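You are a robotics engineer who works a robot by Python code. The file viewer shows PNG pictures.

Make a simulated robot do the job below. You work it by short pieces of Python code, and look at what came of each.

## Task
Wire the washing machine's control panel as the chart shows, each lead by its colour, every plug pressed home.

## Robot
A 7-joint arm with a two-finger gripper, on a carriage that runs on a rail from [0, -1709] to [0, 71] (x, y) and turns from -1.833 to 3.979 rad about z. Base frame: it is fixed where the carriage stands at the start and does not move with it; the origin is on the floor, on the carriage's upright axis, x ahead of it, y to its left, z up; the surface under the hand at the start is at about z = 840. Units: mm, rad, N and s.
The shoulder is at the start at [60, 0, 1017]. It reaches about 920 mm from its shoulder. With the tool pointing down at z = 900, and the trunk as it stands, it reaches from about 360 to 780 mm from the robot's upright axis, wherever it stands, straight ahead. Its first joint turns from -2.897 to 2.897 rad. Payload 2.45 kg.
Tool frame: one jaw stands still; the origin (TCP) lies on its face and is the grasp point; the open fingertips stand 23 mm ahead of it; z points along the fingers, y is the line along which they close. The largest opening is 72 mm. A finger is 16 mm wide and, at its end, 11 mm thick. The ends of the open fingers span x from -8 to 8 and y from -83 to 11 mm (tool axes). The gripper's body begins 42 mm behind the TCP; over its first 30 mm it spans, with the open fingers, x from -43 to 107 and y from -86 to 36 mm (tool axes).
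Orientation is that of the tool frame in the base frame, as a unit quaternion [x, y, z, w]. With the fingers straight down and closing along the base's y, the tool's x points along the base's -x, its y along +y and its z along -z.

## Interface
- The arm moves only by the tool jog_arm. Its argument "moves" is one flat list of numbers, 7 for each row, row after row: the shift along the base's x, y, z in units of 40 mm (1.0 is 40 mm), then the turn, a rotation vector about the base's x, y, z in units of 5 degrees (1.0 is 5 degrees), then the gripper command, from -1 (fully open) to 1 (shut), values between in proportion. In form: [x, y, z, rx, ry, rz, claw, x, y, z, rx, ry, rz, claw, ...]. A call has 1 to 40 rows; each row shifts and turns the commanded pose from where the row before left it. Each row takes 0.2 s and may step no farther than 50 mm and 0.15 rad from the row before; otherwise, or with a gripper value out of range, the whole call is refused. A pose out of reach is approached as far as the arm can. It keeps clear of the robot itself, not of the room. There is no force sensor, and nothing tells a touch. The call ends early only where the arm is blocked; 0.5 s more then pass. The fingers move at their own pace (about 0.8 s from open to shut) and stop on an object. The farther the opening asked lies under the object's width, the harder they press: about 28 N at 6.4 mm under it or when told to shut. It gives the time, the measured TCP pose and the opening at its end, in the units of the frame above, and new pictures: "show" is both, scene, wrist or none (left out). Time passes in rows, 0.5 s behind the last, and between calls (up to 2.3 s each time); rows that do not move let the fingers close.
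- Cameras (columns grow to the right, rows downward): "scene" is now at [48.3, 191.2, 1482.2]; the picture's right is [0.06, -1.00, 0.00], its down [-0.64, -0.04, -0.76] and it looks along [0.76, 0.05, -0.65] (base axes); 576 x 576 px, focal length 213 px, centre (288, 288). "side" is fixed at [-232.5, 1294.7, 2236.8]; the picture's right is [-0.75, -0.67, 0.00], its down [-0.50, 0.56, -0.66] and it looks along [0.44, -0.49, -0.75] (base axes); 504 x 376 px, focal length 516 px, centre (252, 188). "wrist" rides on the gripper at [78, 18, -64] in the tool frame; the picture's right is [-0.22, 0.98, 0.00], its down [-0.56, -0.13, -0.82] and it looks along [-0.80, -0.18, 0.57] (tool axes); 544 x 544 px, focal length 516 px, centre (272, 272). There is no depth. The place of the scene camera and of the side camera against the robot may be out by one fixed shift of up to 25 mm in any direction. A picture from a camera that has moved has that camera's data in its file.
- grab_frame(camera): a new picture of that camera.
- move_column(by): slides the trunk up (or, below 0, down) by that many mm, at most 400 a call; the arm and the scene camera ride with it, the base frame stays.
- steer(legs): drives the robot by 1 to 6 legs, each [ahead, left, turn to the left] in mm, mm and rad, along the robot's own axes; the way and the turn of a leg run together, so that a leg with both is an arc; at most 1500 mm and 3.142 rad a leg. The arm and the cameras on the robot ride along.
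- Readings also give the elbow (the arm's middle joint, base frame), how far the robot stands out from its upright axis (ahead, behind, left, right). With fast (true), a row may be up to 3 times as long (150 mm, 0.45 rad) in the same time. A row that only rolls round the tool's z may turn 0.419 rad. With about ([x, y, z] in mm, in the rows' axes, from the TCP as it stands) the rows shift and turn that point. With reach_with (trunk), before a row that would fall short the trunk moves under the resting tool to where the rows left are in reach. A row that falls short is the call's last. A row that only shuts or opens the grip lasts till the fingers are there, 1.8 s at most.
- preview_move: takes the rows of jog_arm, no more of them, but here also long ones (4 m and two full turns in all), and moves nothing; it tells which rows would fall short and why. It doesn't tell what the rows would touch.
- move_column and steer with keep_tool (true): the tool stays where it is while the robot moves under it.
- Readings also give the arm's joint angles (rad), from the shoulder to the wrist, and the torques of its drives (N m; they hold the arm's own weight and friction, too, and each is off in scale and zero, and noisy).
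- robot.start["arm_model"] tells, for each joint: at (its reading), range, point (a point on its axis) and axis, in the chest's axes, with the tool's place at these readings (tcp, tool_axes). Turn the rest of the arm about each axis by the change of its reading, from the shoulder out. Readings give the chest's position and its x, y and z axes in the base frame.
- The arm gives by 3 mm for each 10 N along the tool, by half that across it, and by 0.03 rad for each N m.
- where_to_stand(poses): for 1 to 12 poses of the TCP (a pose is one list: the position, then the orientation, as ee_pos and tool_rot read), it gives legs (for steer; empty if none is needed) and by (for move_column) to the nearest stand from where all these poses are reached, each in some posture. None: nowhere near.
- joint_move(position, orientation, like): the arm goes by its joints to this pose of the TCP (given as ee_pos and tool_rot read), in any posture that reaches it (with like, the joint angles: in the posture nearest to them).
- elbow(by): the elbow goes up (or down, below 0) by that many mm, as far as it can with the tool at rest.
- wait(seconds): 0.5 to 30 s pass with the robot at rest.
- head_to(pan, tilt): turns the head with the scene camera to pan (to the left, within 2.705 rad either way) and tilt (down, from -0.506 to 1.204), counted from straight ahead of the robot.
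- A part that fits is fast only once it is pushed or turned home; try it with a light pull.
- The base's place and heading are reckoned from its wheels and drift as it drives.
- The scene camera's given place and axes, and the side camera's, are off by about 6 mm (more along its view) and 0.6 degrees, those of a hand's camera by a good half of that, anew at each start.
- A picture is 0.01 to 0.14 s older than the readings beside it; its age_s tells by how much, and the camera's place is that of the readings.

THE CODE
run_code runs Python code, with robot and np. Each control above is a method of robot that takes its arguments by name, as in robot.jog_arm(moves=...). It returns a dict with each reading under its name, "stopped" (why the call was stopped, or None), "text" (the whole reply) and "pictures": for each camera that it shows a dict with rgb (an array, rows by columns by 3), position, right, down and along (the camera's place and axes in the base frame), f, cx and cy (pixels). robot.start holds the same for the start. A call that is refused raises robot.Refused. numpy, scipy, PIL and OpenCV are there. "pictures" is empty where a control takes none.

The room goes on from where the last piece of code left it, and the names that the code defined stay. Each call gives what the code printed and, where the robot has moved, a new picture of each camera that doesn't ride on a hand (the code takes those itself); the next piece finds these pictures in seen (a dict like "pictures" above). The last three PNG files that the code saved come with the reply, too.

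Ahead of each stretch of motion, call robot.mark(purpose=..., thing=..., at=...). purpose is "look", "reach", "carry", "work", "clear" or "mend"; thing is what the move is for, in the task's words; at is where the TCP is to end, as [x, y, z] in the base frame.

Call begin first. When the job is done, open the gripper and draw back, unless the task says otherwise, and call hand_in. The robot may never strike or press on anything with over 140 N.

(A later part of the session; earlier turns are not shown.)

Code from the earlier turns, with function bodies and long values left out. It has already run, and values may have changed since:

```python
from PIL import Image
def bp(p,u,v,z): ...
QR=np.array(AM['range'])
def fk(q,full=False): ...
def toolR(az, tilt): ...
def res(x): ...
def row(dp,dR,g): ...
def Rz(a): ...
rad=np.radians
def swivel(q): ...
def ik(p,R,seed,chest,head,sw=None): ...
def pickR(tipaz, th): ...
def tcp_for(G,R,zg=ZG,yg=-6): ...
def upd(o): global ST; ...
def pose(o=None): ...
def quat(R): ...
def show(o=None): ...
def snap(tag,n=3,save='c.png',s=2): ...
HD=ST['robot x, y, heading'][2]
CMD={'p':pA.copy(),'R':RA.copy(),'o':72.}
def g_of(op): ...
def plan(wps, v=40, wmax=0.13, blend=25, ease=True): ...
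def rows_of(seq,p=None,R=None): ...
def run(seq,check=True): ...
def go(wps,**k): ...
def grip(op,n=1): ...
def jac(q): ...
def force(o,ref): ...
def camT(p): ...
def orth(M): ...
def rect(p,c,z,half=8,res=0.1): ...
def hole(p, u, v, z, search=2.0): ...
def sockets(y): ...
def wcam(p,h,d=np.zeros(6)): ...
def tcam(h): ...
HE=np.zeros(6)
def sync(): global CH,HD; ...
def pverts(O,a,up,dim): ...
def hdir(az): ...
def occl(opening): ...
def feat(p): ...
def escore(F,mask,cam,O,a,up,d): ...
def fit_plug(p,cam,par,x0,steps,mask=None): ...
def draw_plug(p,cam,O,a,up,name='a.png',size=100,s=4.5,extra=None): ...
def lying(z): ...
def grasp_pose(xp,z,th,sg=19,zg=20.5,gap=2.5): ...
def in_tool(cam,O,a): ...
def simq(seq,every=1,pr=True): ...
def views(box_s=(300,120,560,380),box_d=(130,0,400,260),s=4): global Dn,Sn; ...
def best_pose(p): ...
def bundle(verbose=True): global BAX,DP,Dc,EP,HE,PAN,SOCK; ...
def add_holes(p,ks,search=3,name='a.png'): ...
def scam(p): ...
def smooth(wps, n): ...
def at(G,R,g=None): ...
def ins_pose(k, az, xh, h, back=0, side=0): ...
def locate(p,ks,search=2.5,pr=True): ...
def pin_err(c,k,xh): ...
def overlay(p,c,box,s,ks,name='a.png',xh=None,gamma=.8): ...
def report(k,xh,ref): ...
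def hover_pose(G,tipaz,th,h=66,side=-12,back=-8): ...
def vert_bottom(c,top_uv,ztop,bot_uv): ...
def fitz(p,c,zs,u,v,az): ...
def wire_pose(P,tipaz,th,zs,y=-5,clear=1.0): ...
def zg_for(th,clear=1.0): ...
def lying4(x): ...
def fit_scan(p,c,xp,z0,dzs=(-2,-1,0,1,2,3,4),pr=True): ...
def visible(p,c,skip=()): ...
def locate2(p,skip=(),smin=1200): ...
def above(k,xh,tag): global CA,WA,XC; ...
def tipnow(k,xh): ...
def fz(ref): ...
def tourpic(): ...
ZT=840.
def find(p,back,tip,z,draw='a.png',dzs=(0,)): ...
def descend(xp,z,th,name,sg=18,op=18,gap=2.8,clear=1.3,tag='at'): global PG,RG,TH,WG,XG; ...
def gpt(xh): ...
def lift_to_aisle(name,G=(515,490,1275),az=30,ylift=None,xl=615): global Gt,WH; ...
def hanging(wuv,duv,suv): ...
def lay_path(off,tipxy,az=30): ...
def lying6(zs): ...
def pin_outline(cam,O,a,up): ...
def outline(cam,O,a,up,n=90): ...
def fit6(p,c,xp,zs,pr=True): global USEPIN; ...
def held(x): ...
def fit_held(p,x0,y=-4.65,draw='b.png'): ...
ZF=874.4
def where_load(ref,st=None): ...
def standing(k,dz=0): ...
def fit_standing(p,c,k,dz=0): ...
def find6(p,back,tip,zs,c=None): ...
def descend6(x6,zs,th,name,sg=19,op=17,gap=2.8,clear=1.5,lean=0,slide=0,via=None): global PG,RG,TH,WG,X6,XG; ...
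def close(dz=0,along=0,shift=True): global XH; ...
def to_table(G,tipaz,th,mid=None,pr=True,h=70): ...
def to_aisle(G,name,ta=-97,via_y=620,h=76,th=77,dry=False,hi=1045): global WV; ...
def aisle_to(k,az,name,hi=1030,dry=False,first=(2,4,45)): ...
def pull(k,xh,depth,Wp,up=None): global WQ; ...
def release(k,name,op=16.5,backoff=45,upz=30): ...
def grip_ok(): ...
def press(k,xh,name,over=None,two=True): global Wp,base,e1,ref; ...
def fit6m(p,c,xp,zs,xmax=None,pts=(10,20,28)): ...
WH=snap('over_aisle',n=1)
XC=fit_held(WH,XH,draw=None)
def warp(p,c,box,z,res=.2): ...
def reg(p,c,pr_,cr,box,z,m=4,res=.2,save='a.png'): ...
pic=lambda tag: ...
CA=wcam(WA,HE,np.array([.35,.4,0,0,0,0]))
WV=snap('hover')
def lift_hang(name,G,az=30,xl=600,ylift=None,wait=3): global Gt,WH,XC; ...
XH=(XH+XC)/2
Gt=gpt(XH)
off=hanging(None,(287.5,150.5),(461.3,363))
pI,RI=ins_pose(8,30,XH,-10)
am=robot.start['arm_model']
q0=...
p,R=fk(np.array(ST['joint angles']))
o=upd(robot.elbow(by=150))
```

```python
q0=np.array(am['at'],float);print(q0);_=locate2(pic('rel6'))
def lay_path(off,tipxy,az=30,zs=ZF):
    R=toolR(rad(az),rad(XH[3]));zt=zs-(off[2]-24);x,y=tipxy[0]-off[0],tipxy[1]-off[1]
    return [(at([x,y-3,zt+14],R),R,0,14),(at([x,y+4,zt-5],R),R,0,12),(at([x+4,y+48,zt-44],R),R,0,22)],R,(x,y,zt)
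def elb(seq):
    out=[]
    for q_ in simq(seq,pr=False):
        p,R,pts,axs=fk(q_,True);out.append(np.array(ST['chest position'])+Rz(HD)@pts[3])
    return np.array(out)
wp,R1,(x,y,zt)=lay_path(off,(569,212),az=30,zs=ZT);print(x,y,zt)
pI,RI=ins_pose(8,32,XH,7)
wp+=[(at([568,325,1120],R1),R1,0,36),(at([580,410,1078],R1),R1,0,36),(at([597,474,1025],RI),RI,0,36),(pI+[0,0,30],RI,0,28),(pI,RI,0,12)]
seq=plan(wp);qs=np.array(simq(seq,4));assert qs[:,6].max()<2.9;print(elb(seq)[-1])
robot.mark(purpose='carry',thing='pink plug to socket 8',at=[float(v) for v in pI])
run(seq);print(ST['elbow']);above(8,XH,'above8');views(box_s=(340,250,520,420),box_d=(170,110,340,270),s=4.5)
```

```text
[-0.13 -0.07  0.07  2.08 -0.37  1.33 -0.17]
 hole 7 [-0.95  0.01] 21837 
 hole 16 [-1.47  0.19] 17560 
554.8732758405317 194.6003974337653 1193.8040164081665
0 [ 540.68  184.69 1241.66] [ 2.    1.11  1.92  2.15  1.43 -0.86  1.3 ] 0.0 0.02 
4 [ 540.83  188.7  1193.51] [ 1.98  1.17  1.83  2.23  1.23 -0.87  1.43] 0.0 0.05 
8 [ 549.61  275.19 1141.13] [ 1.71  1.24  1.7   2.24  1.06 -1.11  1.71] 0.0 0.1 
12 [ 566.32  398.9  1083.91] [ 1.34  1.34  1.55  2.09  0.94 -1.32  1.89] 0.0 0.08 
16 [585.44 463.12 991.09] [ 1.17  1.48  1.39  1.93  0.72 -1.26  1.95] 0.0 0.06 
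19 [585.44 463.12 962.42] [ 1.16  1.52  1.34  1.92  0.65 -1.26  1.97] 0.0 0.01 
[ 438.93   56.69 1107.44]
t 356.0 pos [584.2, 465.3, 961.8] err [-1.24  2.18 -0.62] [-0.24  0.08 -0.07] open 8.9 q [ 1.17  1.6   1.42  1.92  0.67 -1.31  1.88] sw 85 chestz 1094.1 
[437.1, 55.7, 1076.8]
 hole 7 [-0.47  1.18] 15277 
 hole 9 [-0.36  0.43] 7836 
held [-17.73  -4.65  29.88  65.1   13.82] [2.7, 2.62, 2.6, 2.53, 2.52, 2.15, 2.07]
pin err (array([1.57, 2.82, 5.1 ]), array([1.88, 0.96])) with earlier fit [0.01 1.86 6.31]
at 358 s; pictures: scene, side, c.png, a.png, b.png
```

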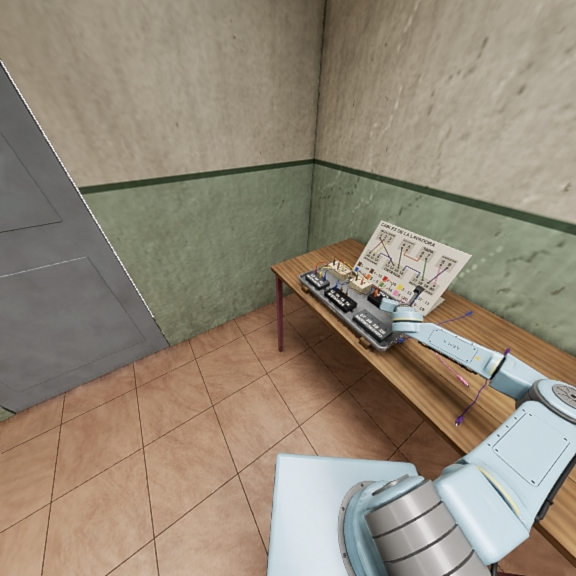

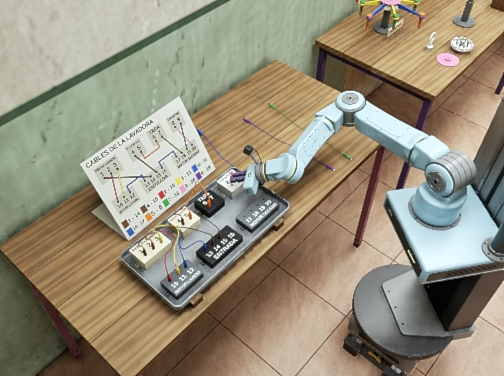

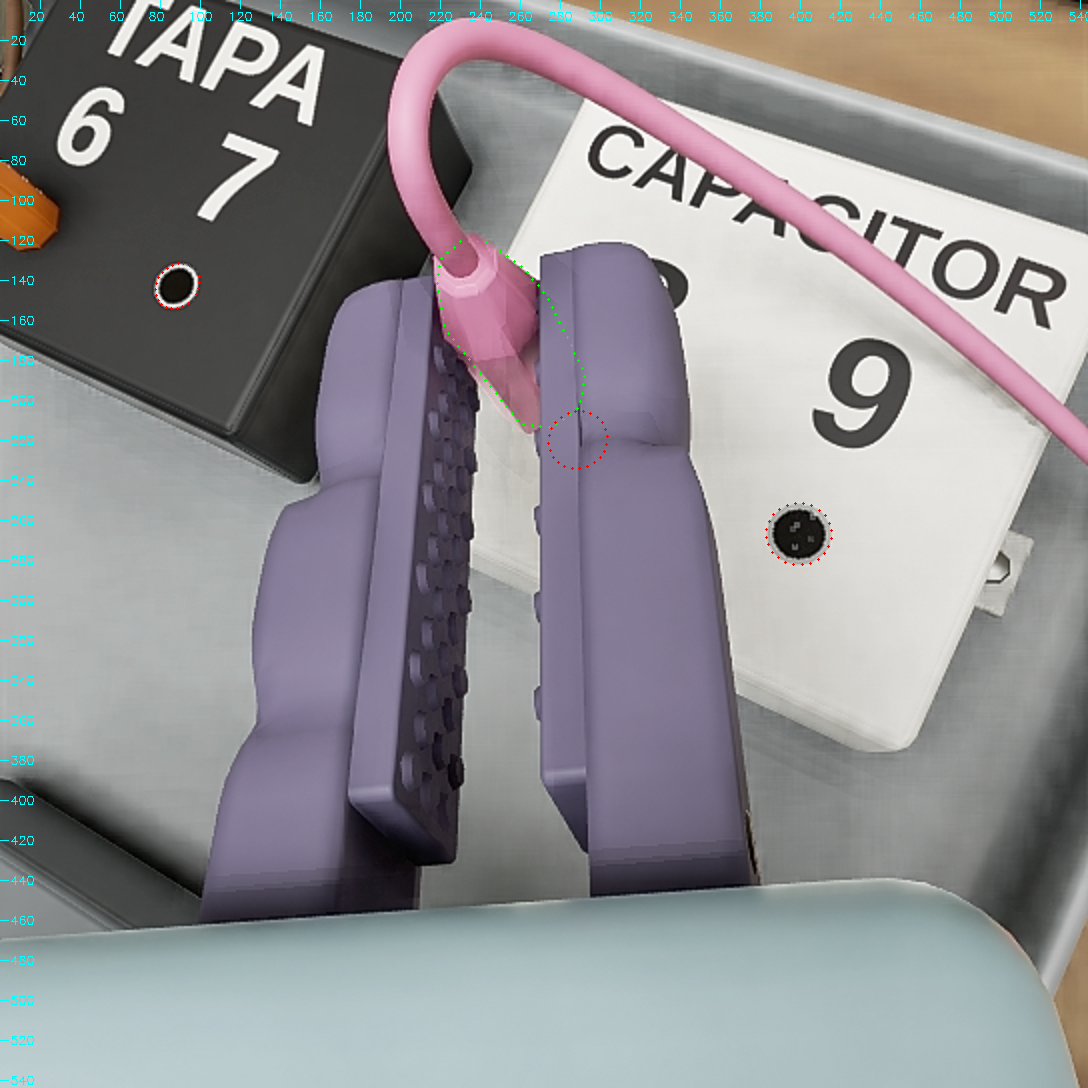

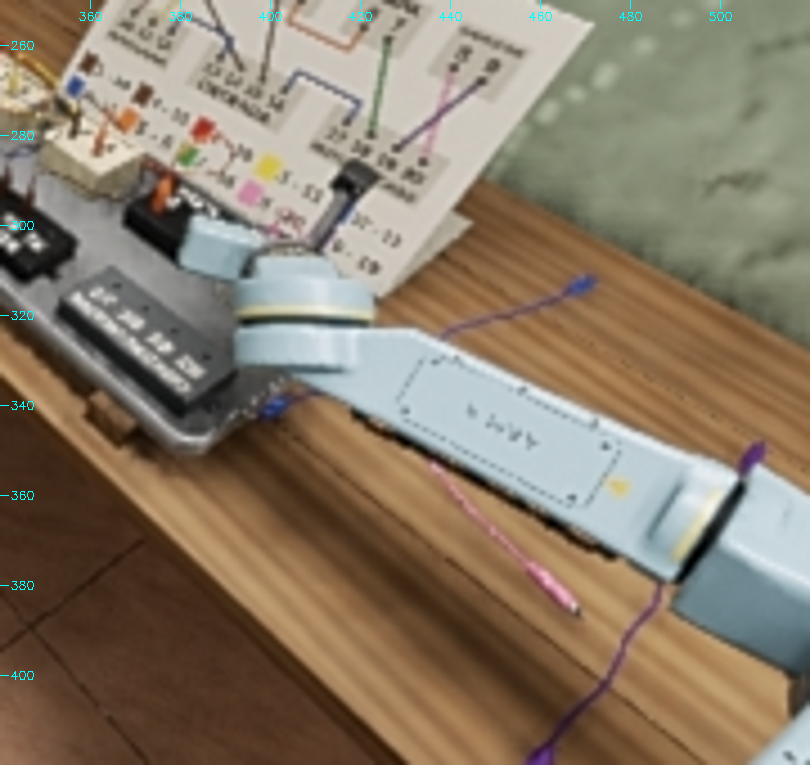

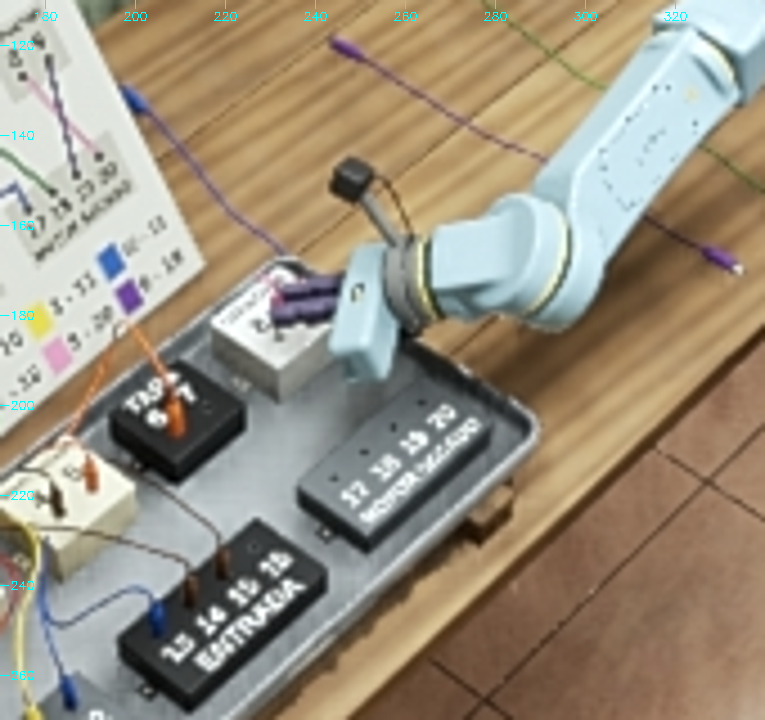

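```python
Image.fromarray(np.hstack([overlay(p,CA,(190,90,320,240),4,[8],None,xh=XH) for p in (WH,WA)])).save('a.png')
ok=press(8,XH,'pink',over=9,two=True)
```

```text
t 358.5 pos [585.8, 462.4, 949.9] err [0.37 1.13 0.79] [ 0.12 -0.24 -0.03] open 8.9 q [ 1.18  1.62  1.41  1.92  0.63 -1.3   1.89] sw 86 chestz 1094.2 
   tip [ 0.52 -0.66 -5.43] Fz -5.7
t 359.5 pos [584.9, 461.9, 944.3] err [-0.53  0.63  7.19] [ 0.51 -0.82 -0.17] open 8.9 q [ 1.18  1.64  1.4   1.91  0.59 -1.29  1.89] sw 86 chestz 1094.0 
   tip [  0.02  -0.94 -10.79] Fz -21.0
 hole 7 [-0.24  0.22] 19378 
 hole 9 [-0.3  -0.27] 11450 
   by camera [  0.11   0.13 -10.99]
t 360.2 pos [585.4, 462.2, 944.7] err [-0.03  0.93 -3.35] [0.05 0.1  0.14] open 9.0 q [ 1.18  1.62  1.4   1.92  0.63 -1.29  1.89] sw 86 chestz 1094.0 
 hole 7 [-0.68  0.41] 18066 
 hole 9 [-0.42 -0.17] 9996 
   up 3.7 pull Fz 3.6 tip [ -0.02   0.04 -10.94] moved 0.04 by reading 0.4
HOLDS
at 360 s; pictures: scene, side, a.png, b.png
```

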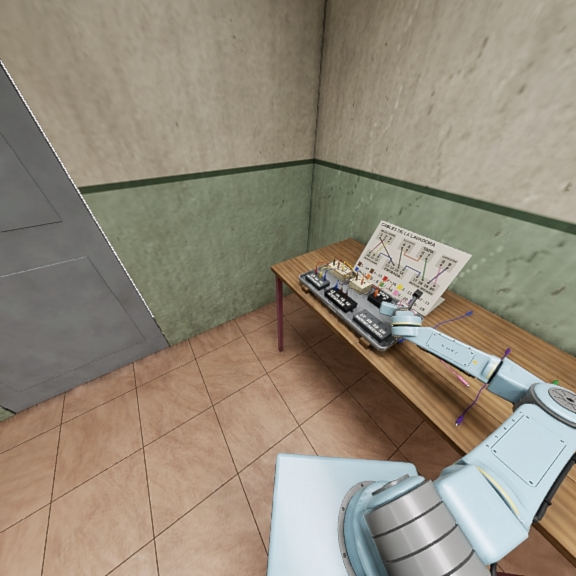

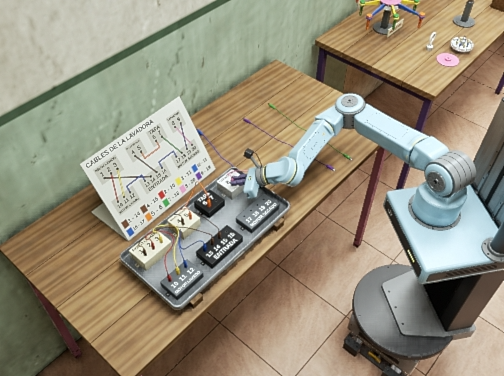

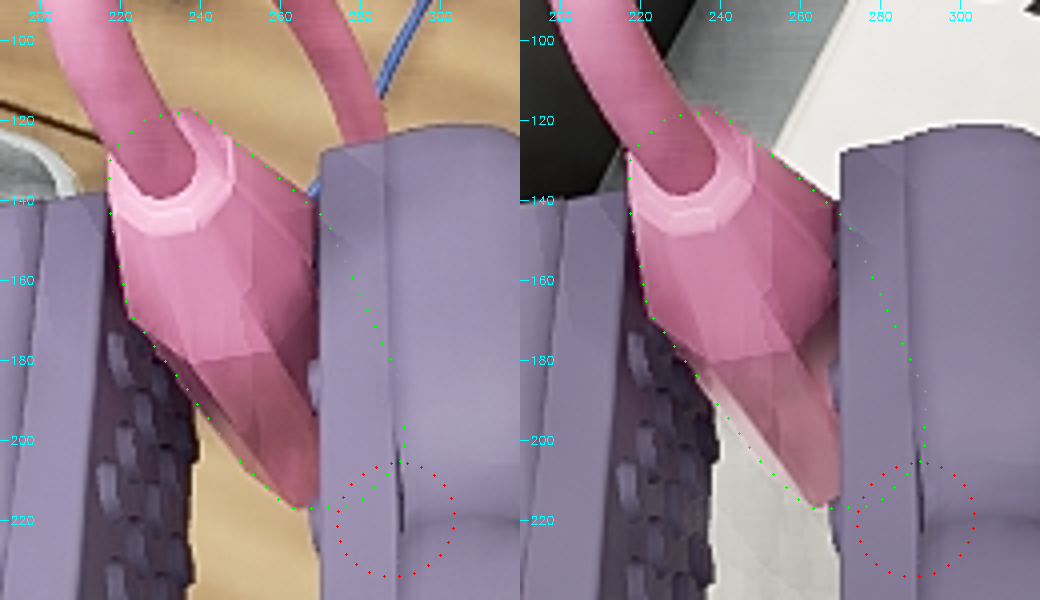

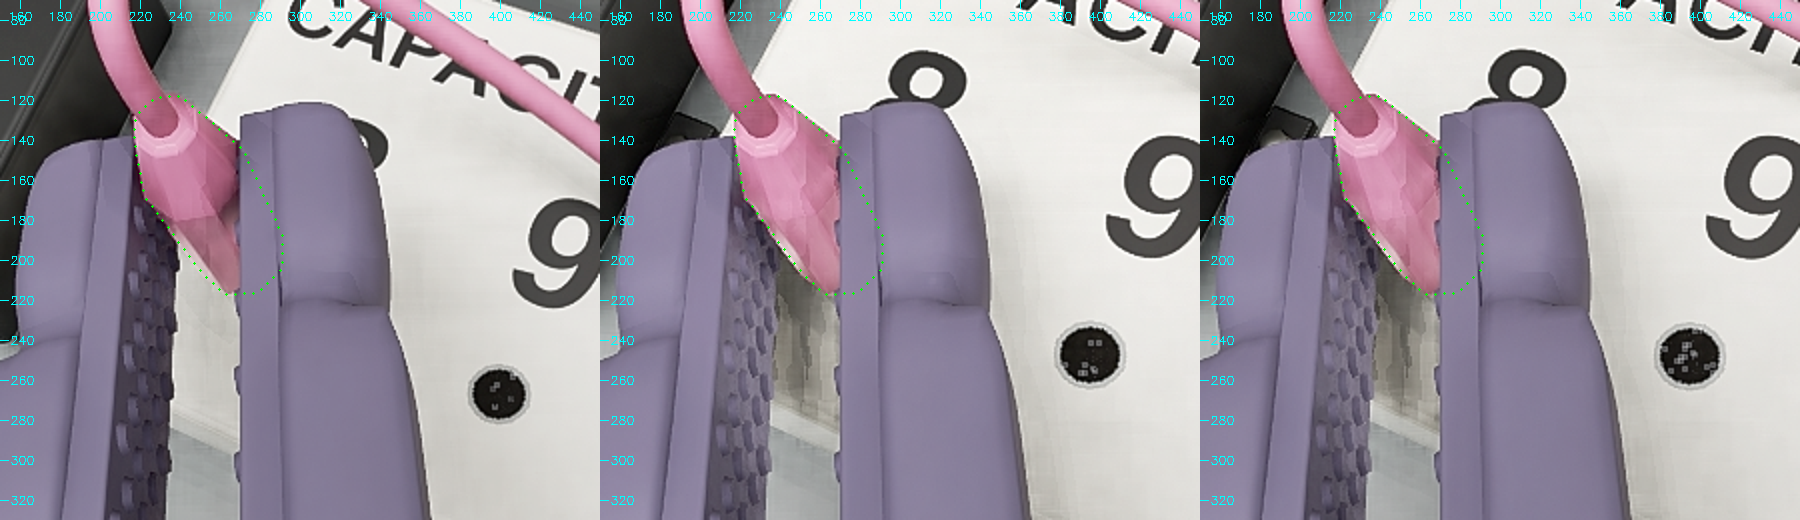

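```python
release(8,'pink')
W=snap('rel8',save='c.png');c=locate2(W);print(fit_standing(W,c,8,0))
views(box_s=(400,310,500,410),box_d=(220,110,340,230),s=7)
S2=scam(Sn);B=bp(S2,457.8+1.2,375.5+.5,848);T=bp(S2,468+1.2,385.8+.5,843);print(B,T,np.degrees(np.arctan2(*(T-B)[1::-1])))
```

```text
t 361.7 pos [548.4, 436.1, 974.9] err [-0.46  1.22 -0.65] [-0.18  0.2   0.01] open 15.9 q [ 1.25  1.59  1.44  2.09  0.72 -1.42  1.93] sw 86 chestz 1094.2 
 hole 7 [-0.99 -0.35] 14864 
 hole 9 [-1.02 -0.39] 9975 
 hole 18 [-0.98 -0.39] 9755 
(array([ -0.08,  -0.14, -13.51,   0.39,   0.33]), np.float64(3.7912350398591377))
[574.07 198.15 848.  ] [569.49 161.46 843.  ] -97.11258717545131
at 362 s; pictures: scene, side, c.png, a.png, b.png
```

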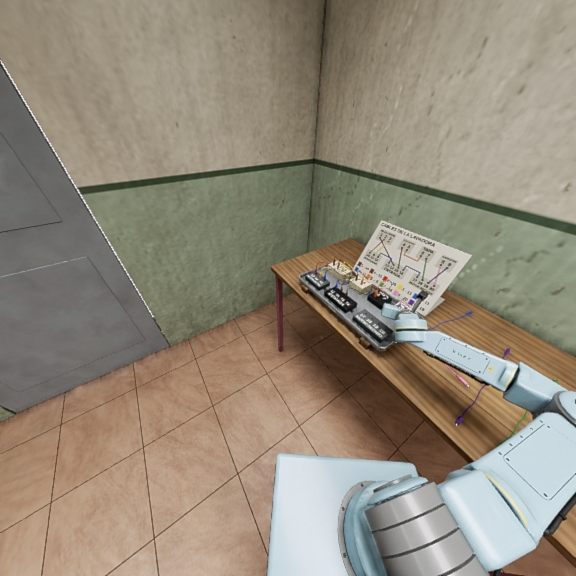

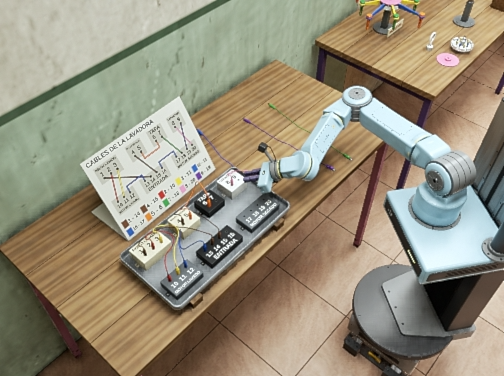

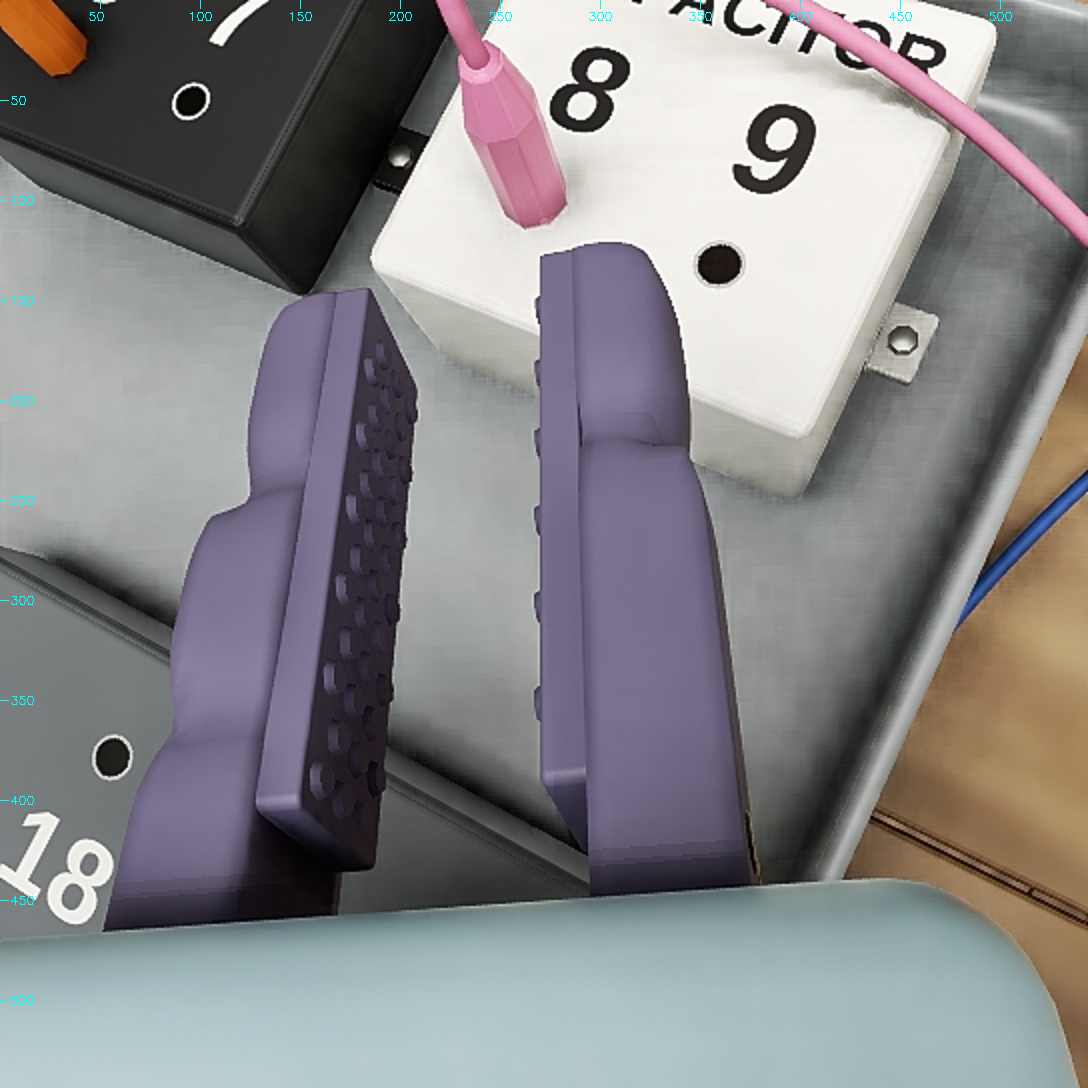

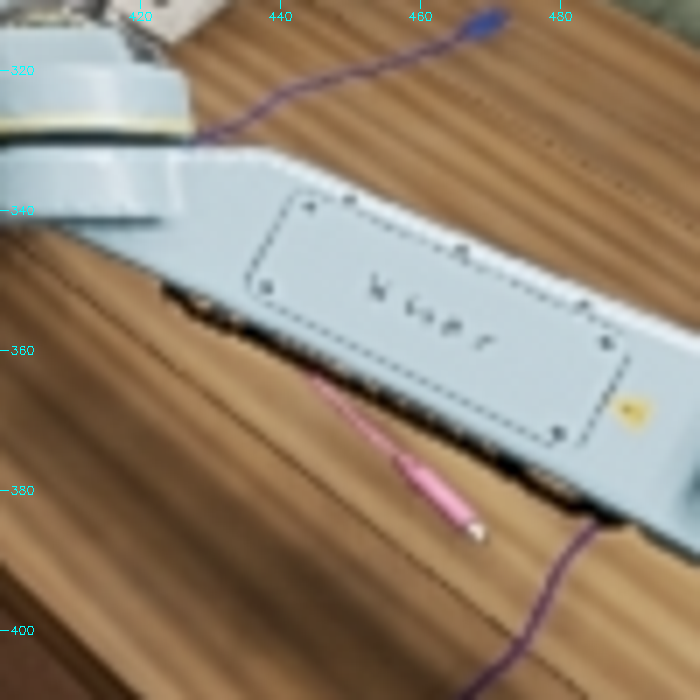

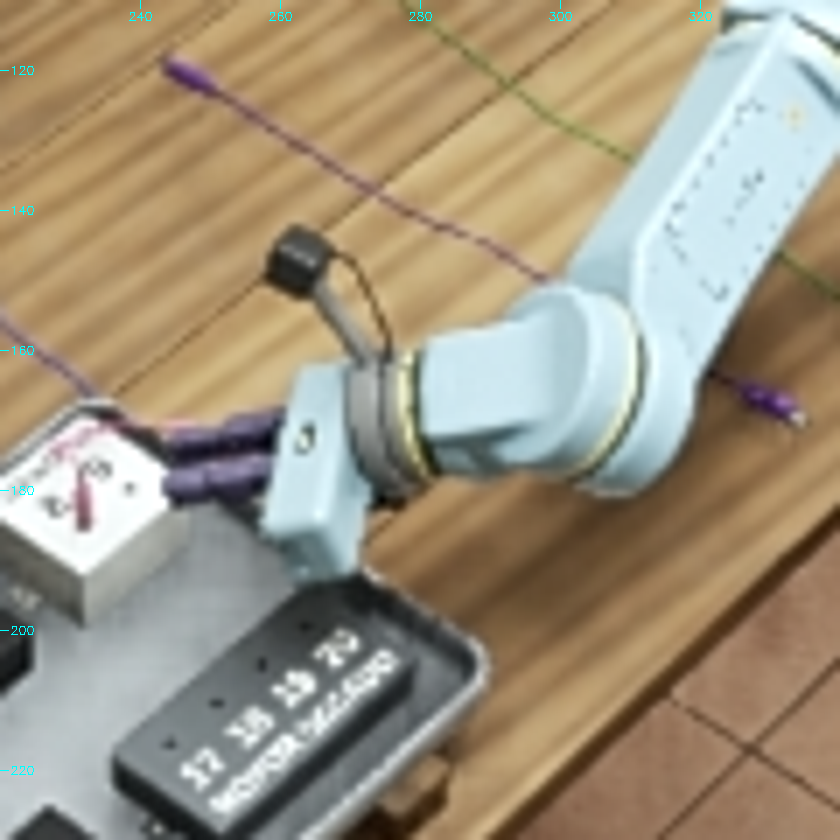

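```python
def to_free(G,name,ta=-97,th=75,h=76,hi=1010,mids=None,dry=False):
    global WV
    ph,Rh=hover_pose([G[0],G[1],846],ta,th,h=h,back=-18);p0=CMD['p'].copy()
    az0=np.degrees(np.arctan2(CMD['R'][1,2],CMD['R'][0,2]));az1=ta+180;f=lambda t:p0[1]+(ph[1]-p0[1])*t
    mids=mids or [([p0[0]-3,f(.22),hi],toolR(rad(az0+(az1-az0)*.25),rad(46)),20),([(p0[0]+ph[0])/2,f(.66),hi-15],toolR(rad(az0+(az1-az0)*.72),rad(6)),20)]
    seq=plan(mids+[(ph+[0,6,25],Rh,20),(ph,Rh,20,20)],v=44,wmax=.145)
    qs=np.array(simq(seq,2,pr=dry));print(len(seq),qs.min(0).round(2),qs.max(0).round(2),'elbow min z',elb(seq)[:,2].min().round())
    if dry: return seq
    assert qs[:,4].max()<2.86 and qs[:,5].min()>-2.75 and qs[:,6].max()<2.9
    robot.mark(purpose='reach',thing=name,at=[float(v) for v in ph])
    run(seq);WV=snap('hover')
print(QR)
to_free((572.5,184),'pink lead, second plug')
```

```text
[[-2.86  2.86]
 [-1.47  2.06]
 [-2.57  2.57]
 [ 0.03  2.57]
 [-2.86  2.86]
 [-2.86  2.86]
 [-3.    3.  ]]
14 [ 1.28  1.41  1.47  1.55  0.8  -2.22  0.46] [ 1.4   1.56  1.63  2.09  2.37 -1.2   1.84] elbow min z 1093.0
t 365.0 pos [588.8, 220.6, 914.3] err [-0.13  1.28 -0.45] [0.03 0.1  0.28] open 20.0 q [ 1.25  1.24  1.11  1.55  2.35 -1.67  0.14] sw 58 chestz 1094.8
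at 365 s; pictures: scene, side, c.png
```

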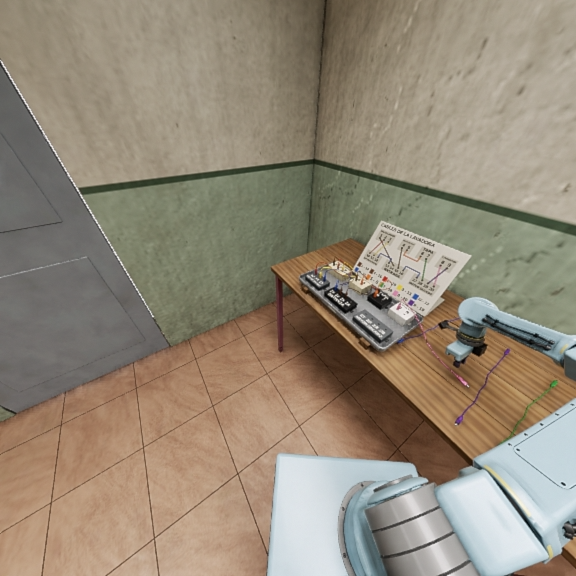

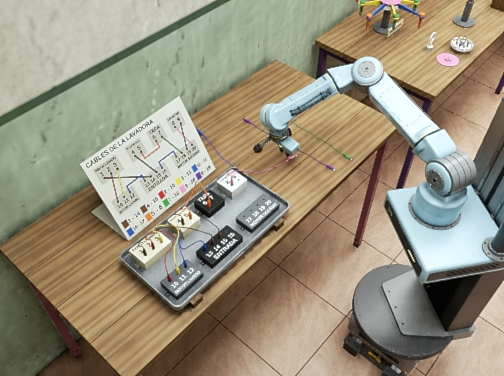

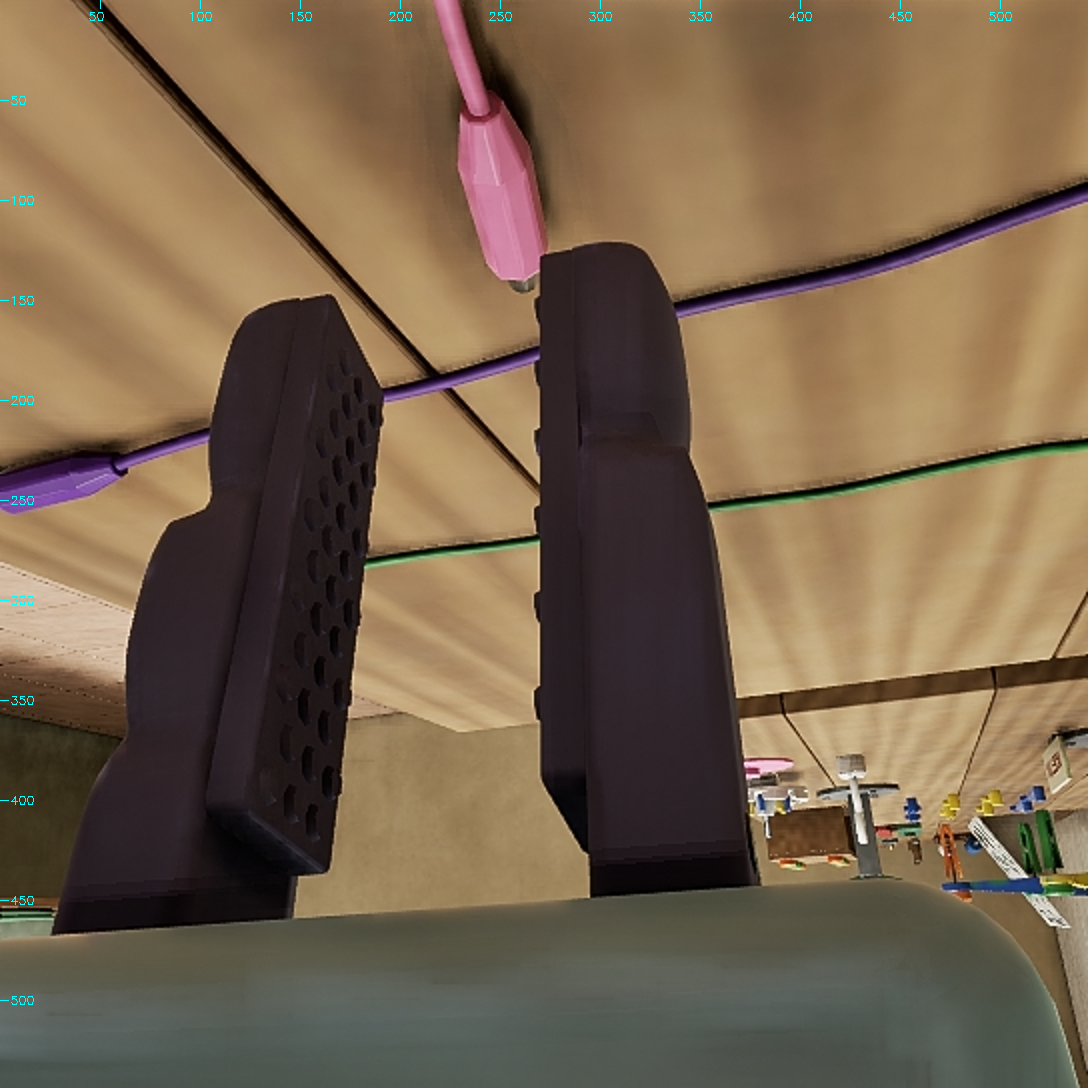

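```python
x6=find6(WV,(240,54),(261,139),840.4,c=wcam(WV,HE));print(x6)
Image.open('a.png').save('c.png')
descend6(x6,840.4,70.5,'pink lead, second plug',sg=19.5,op=17,gap=2.8,clear=0.9)
if grip_ok(): close()
for k,az in((20,32),(20,40),(19,22),(19,28),(18,28),(17,22),(16,28)):
    pI,RI=ins_pose(k,az,XH,-10)
    for sw in(60,80):
        q_=np.array([1.0,1.45,1.3,2.0,.8,-1.7,2.4])
        for _ in range(3): q_,e=ik(pI,RI,q_,np.array(ST['chest position']),HD,rad(sw))
        print(k,az,sw,q_,round(e,1))
```

```text
4.81 [ 568.57  165.55 -101.78    0.19   10.11]
   4.8 [ 568.54  165.8  -102.08    0.7     9.75]
   4.79 [ 568.57  165.83 -102.12    0.61   14.27]
G [572.45 184.15 845.75]
[ 568.57  165.55 -101.78    0.19   10.11]
t 366.4 pos [580.3, 191.9, 863.6] err [-0.92  1.95 -2.05] [ 0.15 -0.04  0.01] open 16.7 q [ 1.27  1.31  1.04  1.56  2.28 -1.66  0.24] sw 57 chestz 1094.9 
plug [ 568.82  166.87 -102.4     0.55   14.86] in tool [-19.56  -5.76  26.42] [-0.94 -0.01  0.34] th 70.3 zg 19.43
ymid -5.6 zg 19.4 sg 20.8
t 367.5 pos [580.4, 192.0, 863.6] err [-0.15  1.91 -2.05] [-0.09  0.08  0.07] open 9.1 q [ 1.26  1.31  1.04  1.56  2.29 -1.66  0.24] sw 57 chestz 1094.9 
held [-19.81  -4.65  26.57  70.29  14.28] [4.32, 4.22, 4.21, 4.02, 3.98, 3.95, 3.79]
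zg 19.47 expected [-19.56  -5.76  26.42] 70.33129113845924
20 32 60 [ 1.08  1.34  1.03  2.28  0.6  -1.64  2.59] 0.0
20 32 80 [ 1.2   1.59  1.25  2.28  0.6  -1.69  2.27] 0.0
20 40 60 [ 1.15  1.34  1.03  2.27  0.41 -1.42  2.46] 0.0
20 40 80 [ 1.27  1.59  1.25  2.27  0.47 -1.43  2.1 ] 0.0
19 22 60 [ 0.91  1.34  1.04  2.19  0.89 -1.89  2.78] 0.0
19 22 80 [ 1.02  1.59  1.26  2.19  0.84 -2.    2.51] 0.0
19 28 60 [ 0.96  1.34  1.04  2.21  0.74 -1.75  2.67] 0.0
19 28 80 [ 1.08  1.59  1.26  2.21  0.71 -1.83  2.37] 0.0
18 28 60 [ 0.89  1.34  1.04  2.13  0.78 -1.74  2.66] 0.0
18 28 80 [ 1.    1.59  1.27  2.13  0.74 -1.83  2.38] 0.0
17 22 60 [ 0.76  1.35  1.05  2.03  0.95 -1.85  2.75] 0.0
17 22 80 [ 0.87  1.59  1.29  2.03  0.88 -1.98  2.51] 0.0
16 28 60 [ 0.63  1.37  1.05  1.81  0.86 -1.63  2.58] 0.0
16 28 80 [ 0.72  1.59  1.31  1.81  0.78 -1.76  2.34] 0.0
at 368 s; pictures: scene, side, c.png, b.png, a.png
```

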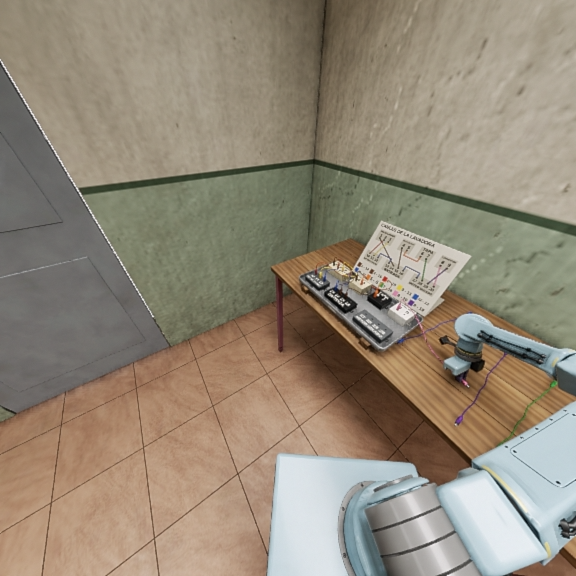

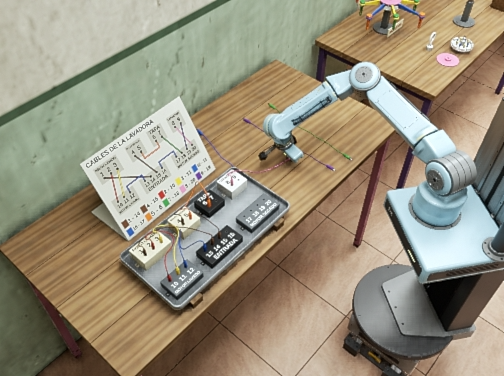

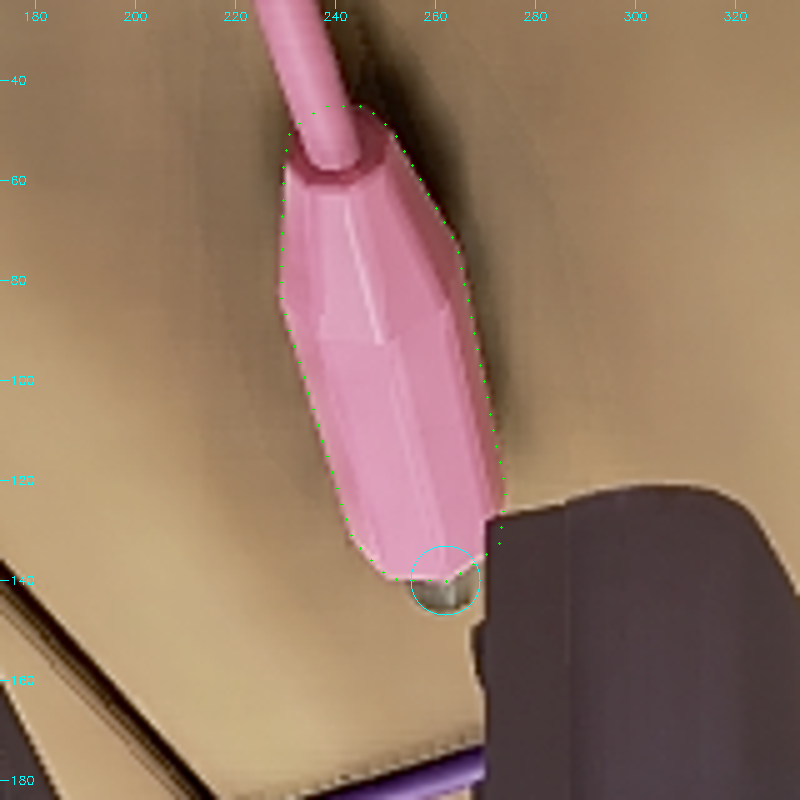

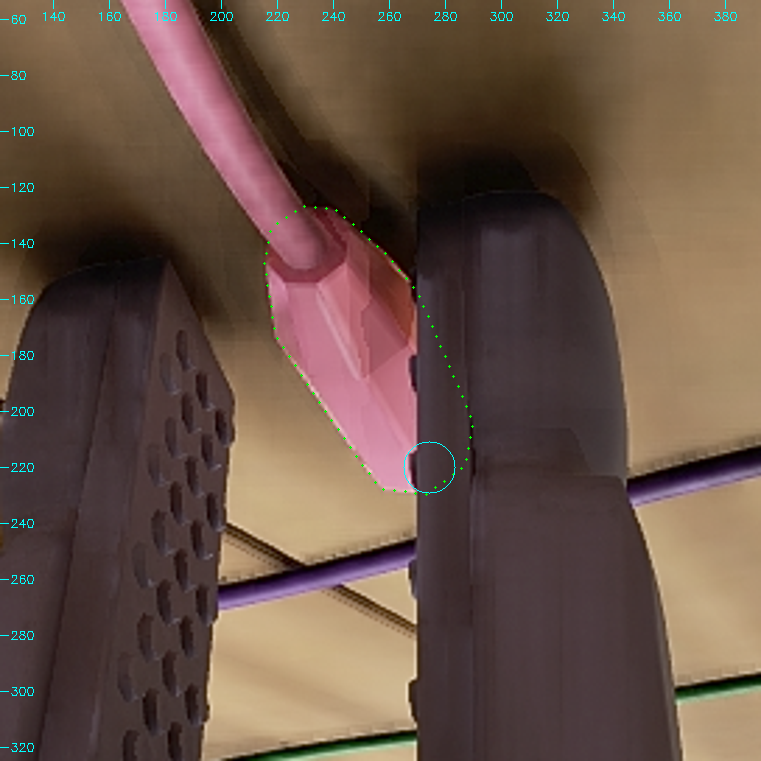

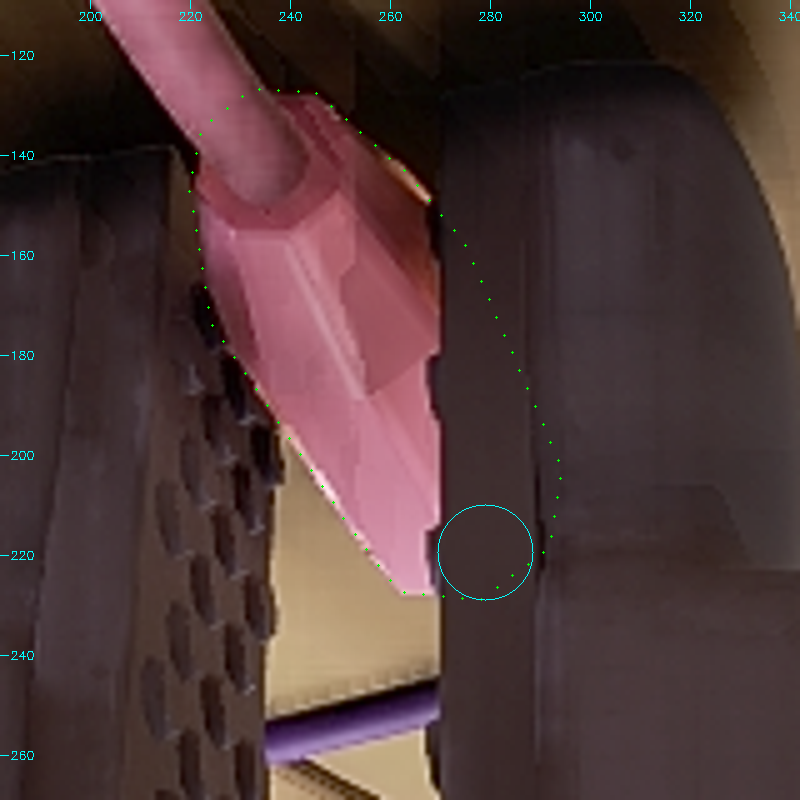

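```python
def free_to(k,az,name,hi=1010,dry=False,xm=None,fy=(.42,.9)):
    p0=CMD['p'].copy();R0_=CMD['R'].copy();pI,RI=ins_pose(k,az,XH,7);f=lambda t:p0[1]+(pI[1]-p0[1])*t
    az0=np.degrees(np.arctan2(R0_[1,0],R0_[0,0]));xm=xm or (p0[0]+pI[0])/2+10
    wp=[(p0+[-2,10,55],R0_,0,24),([xm,f(fy[0]),hi-15],toolR(rad(az0+(az-az0)*.4),rad(20)),0),([pI[0]+6,f(fy[1]),hi],toolR(rad(az+5),rad(XH[3]-9)),0),(pI+[0,0,30],RI,0,30),(pI,RI,0,12)]
    seq=plan(wp,v=42,wmax=.14);qs=np.array(simq(seq,2,pr=dry));print(len(seq),qs.min(0).round(2),qs.max(0).round(2),'elbow min z',elb(seq)[:,2].min().round())
    if dry: return seq
    assert qs[:,4].max()<2.86 and qs[:,6].max()<2.92
    robot.mark(purpose='carry',thing=name,at=[float(v) for v in pI])
    run(seq);print(ST['elbow']);above(k,XH,f'above{k}');views(box_s=(330,240,460,370),box_d=(160,140,310,280),s=5)
free_to(20,32,'pink plug to socket 20')
```

```text
19 [ 1.07  1.05  1.02  1.56  0.63 -1.73  0.24] [ 1.45  1.29  1.28  2.32  2.39 -0.72  2.63] elbow min z 1191.0
t 371.8 pos [473.8, 430.1, 945.6] err [ 0.63  0.65 -1.81] [-0.02  0.13  0.25] open 8.7 q [ 1.21  1.59  1.29  2.29  0.64 -1.69  2.23] sw 81 chestz 1094.1 
[436.0, 38.4, 1074.9]
 hole 17 [-0.78  1.06] 11678 
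 hole 18 [-0.77  0.96] 13235 
held [-19.86  -4.65  27.34  70.25  13.77] [3.02, 3.01, 3.01, 2.99, 2.67, 2.61, 2.53]
pin err (array([1.36, 0.91, 5.28]), array([0.03, 0.02])) with earlier fit [0.75 0.52 5.58]
at 372 s; pictures: scene, side, c.png, a.png, b.png
```

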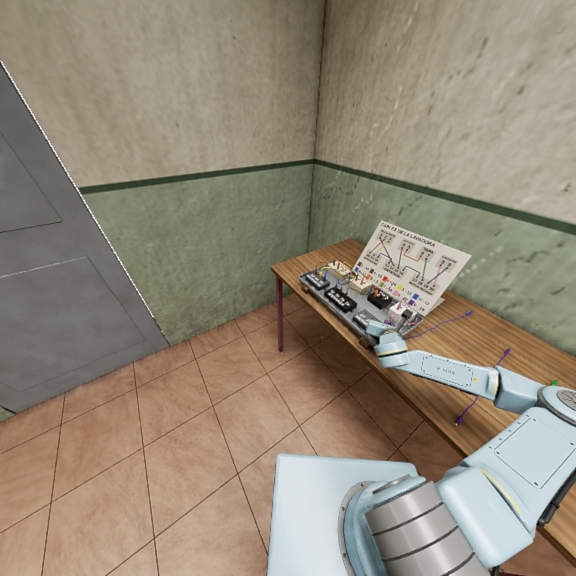

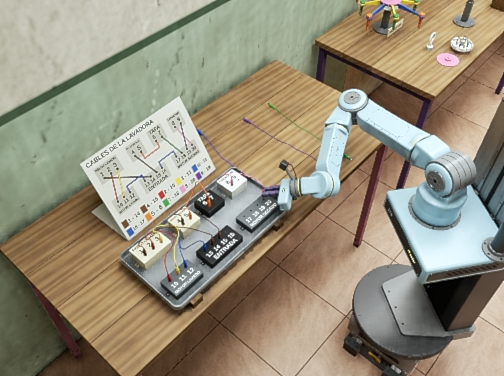

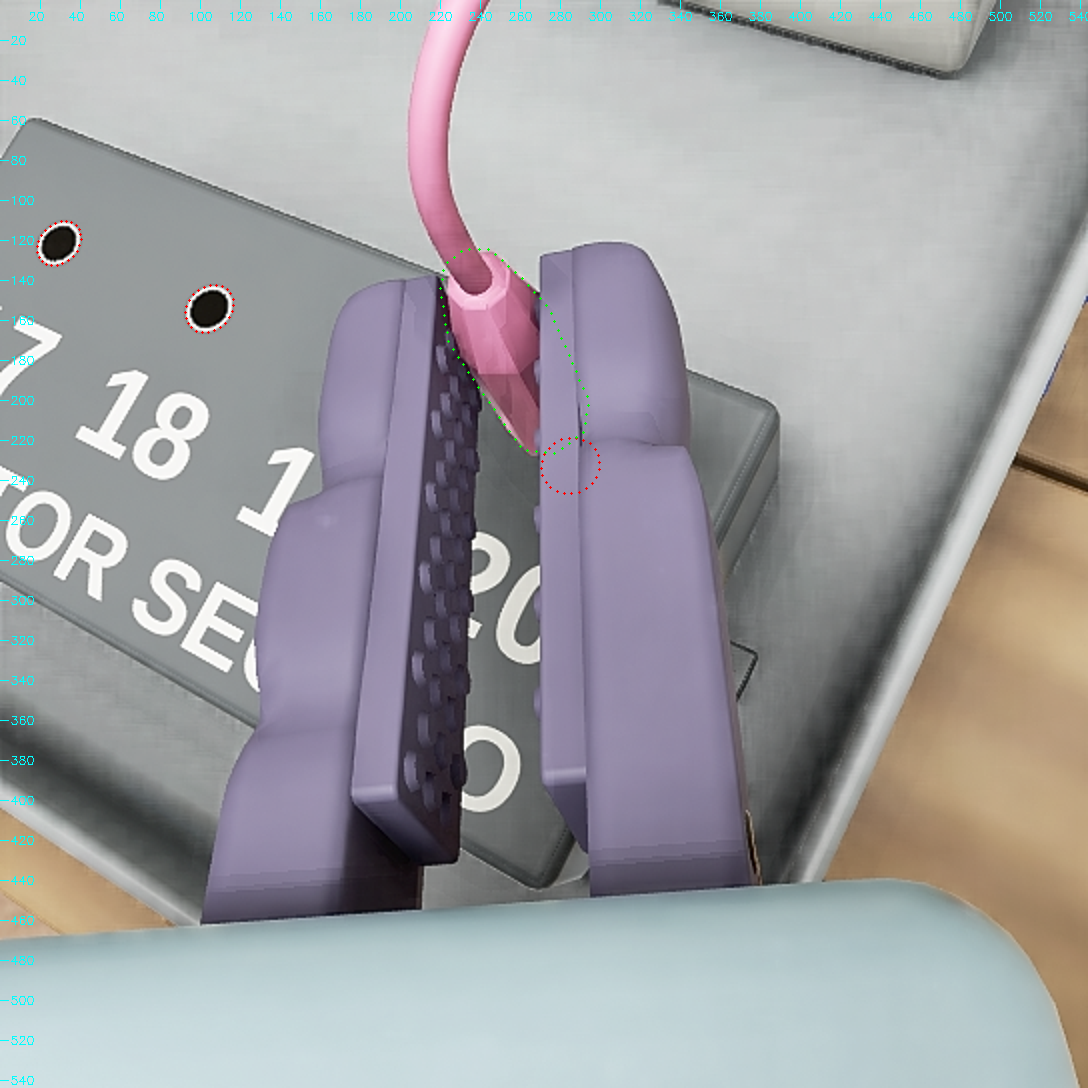

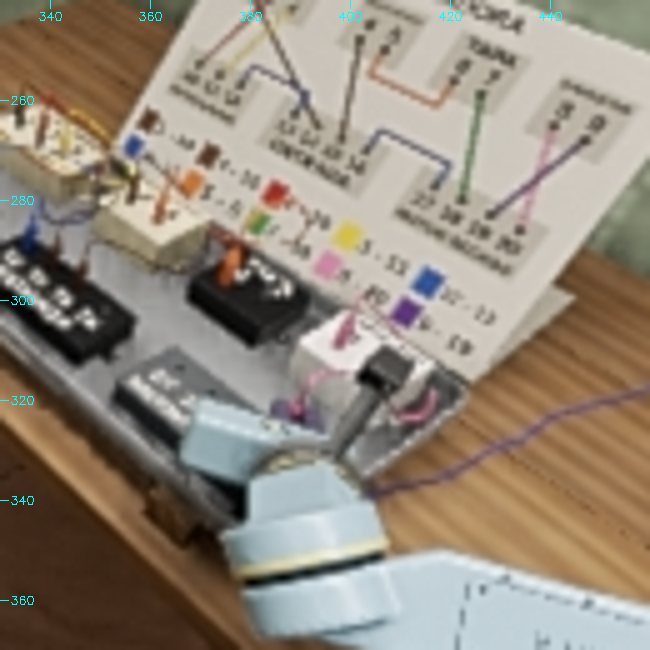

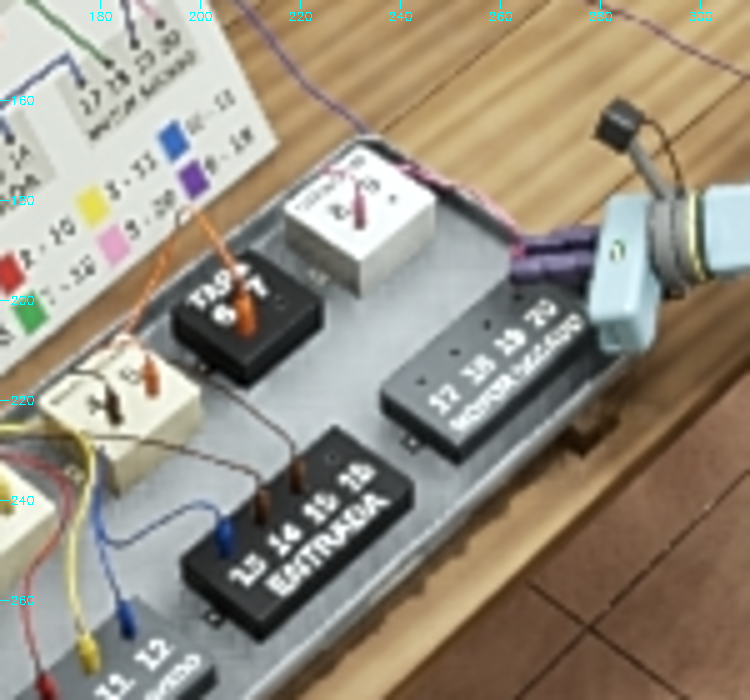

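```python
XH=(XH+XC)/2;XH[1]=-4.45
ok=press(20,XH,'pink',over=8.5,two=False)
```

```text
t 373.2 pos [471.5, 428.8, 930.4] err [-0.51 -0.1   6.92] [ 0.9  -1.23  0.33] open 8.8 q [ 1.21  1.63  1.26  2.29  0.56 -1.7   2.25] sw 82 chestz 1095.1 
   tip [-0.54  0.04 -9.65] Fz -23.6
 hole 18 [-0.75  0.78] 12738 
   by camera [-0.12 -0.31 -9.15]
t 373.8 pos [471.0, 429.4, 930.5] err [-1.01  0.5  -3.3 ] [ 0.05 -0.21  0.07] open 8.8 q [ 1.21  1.62  1.27  2.29  0.6  -1.7   2.24] sw 82 chestz 1094.7 
 hole 18 [-0.74  0.39] 13093 
   up 3.4 pull Fz 1.1 tip [-0.29 -0.07 -9.25] moved -0.09 by reading 0.1
CHECK PULL
at 374 s; pictures: scene, side, b.png
```

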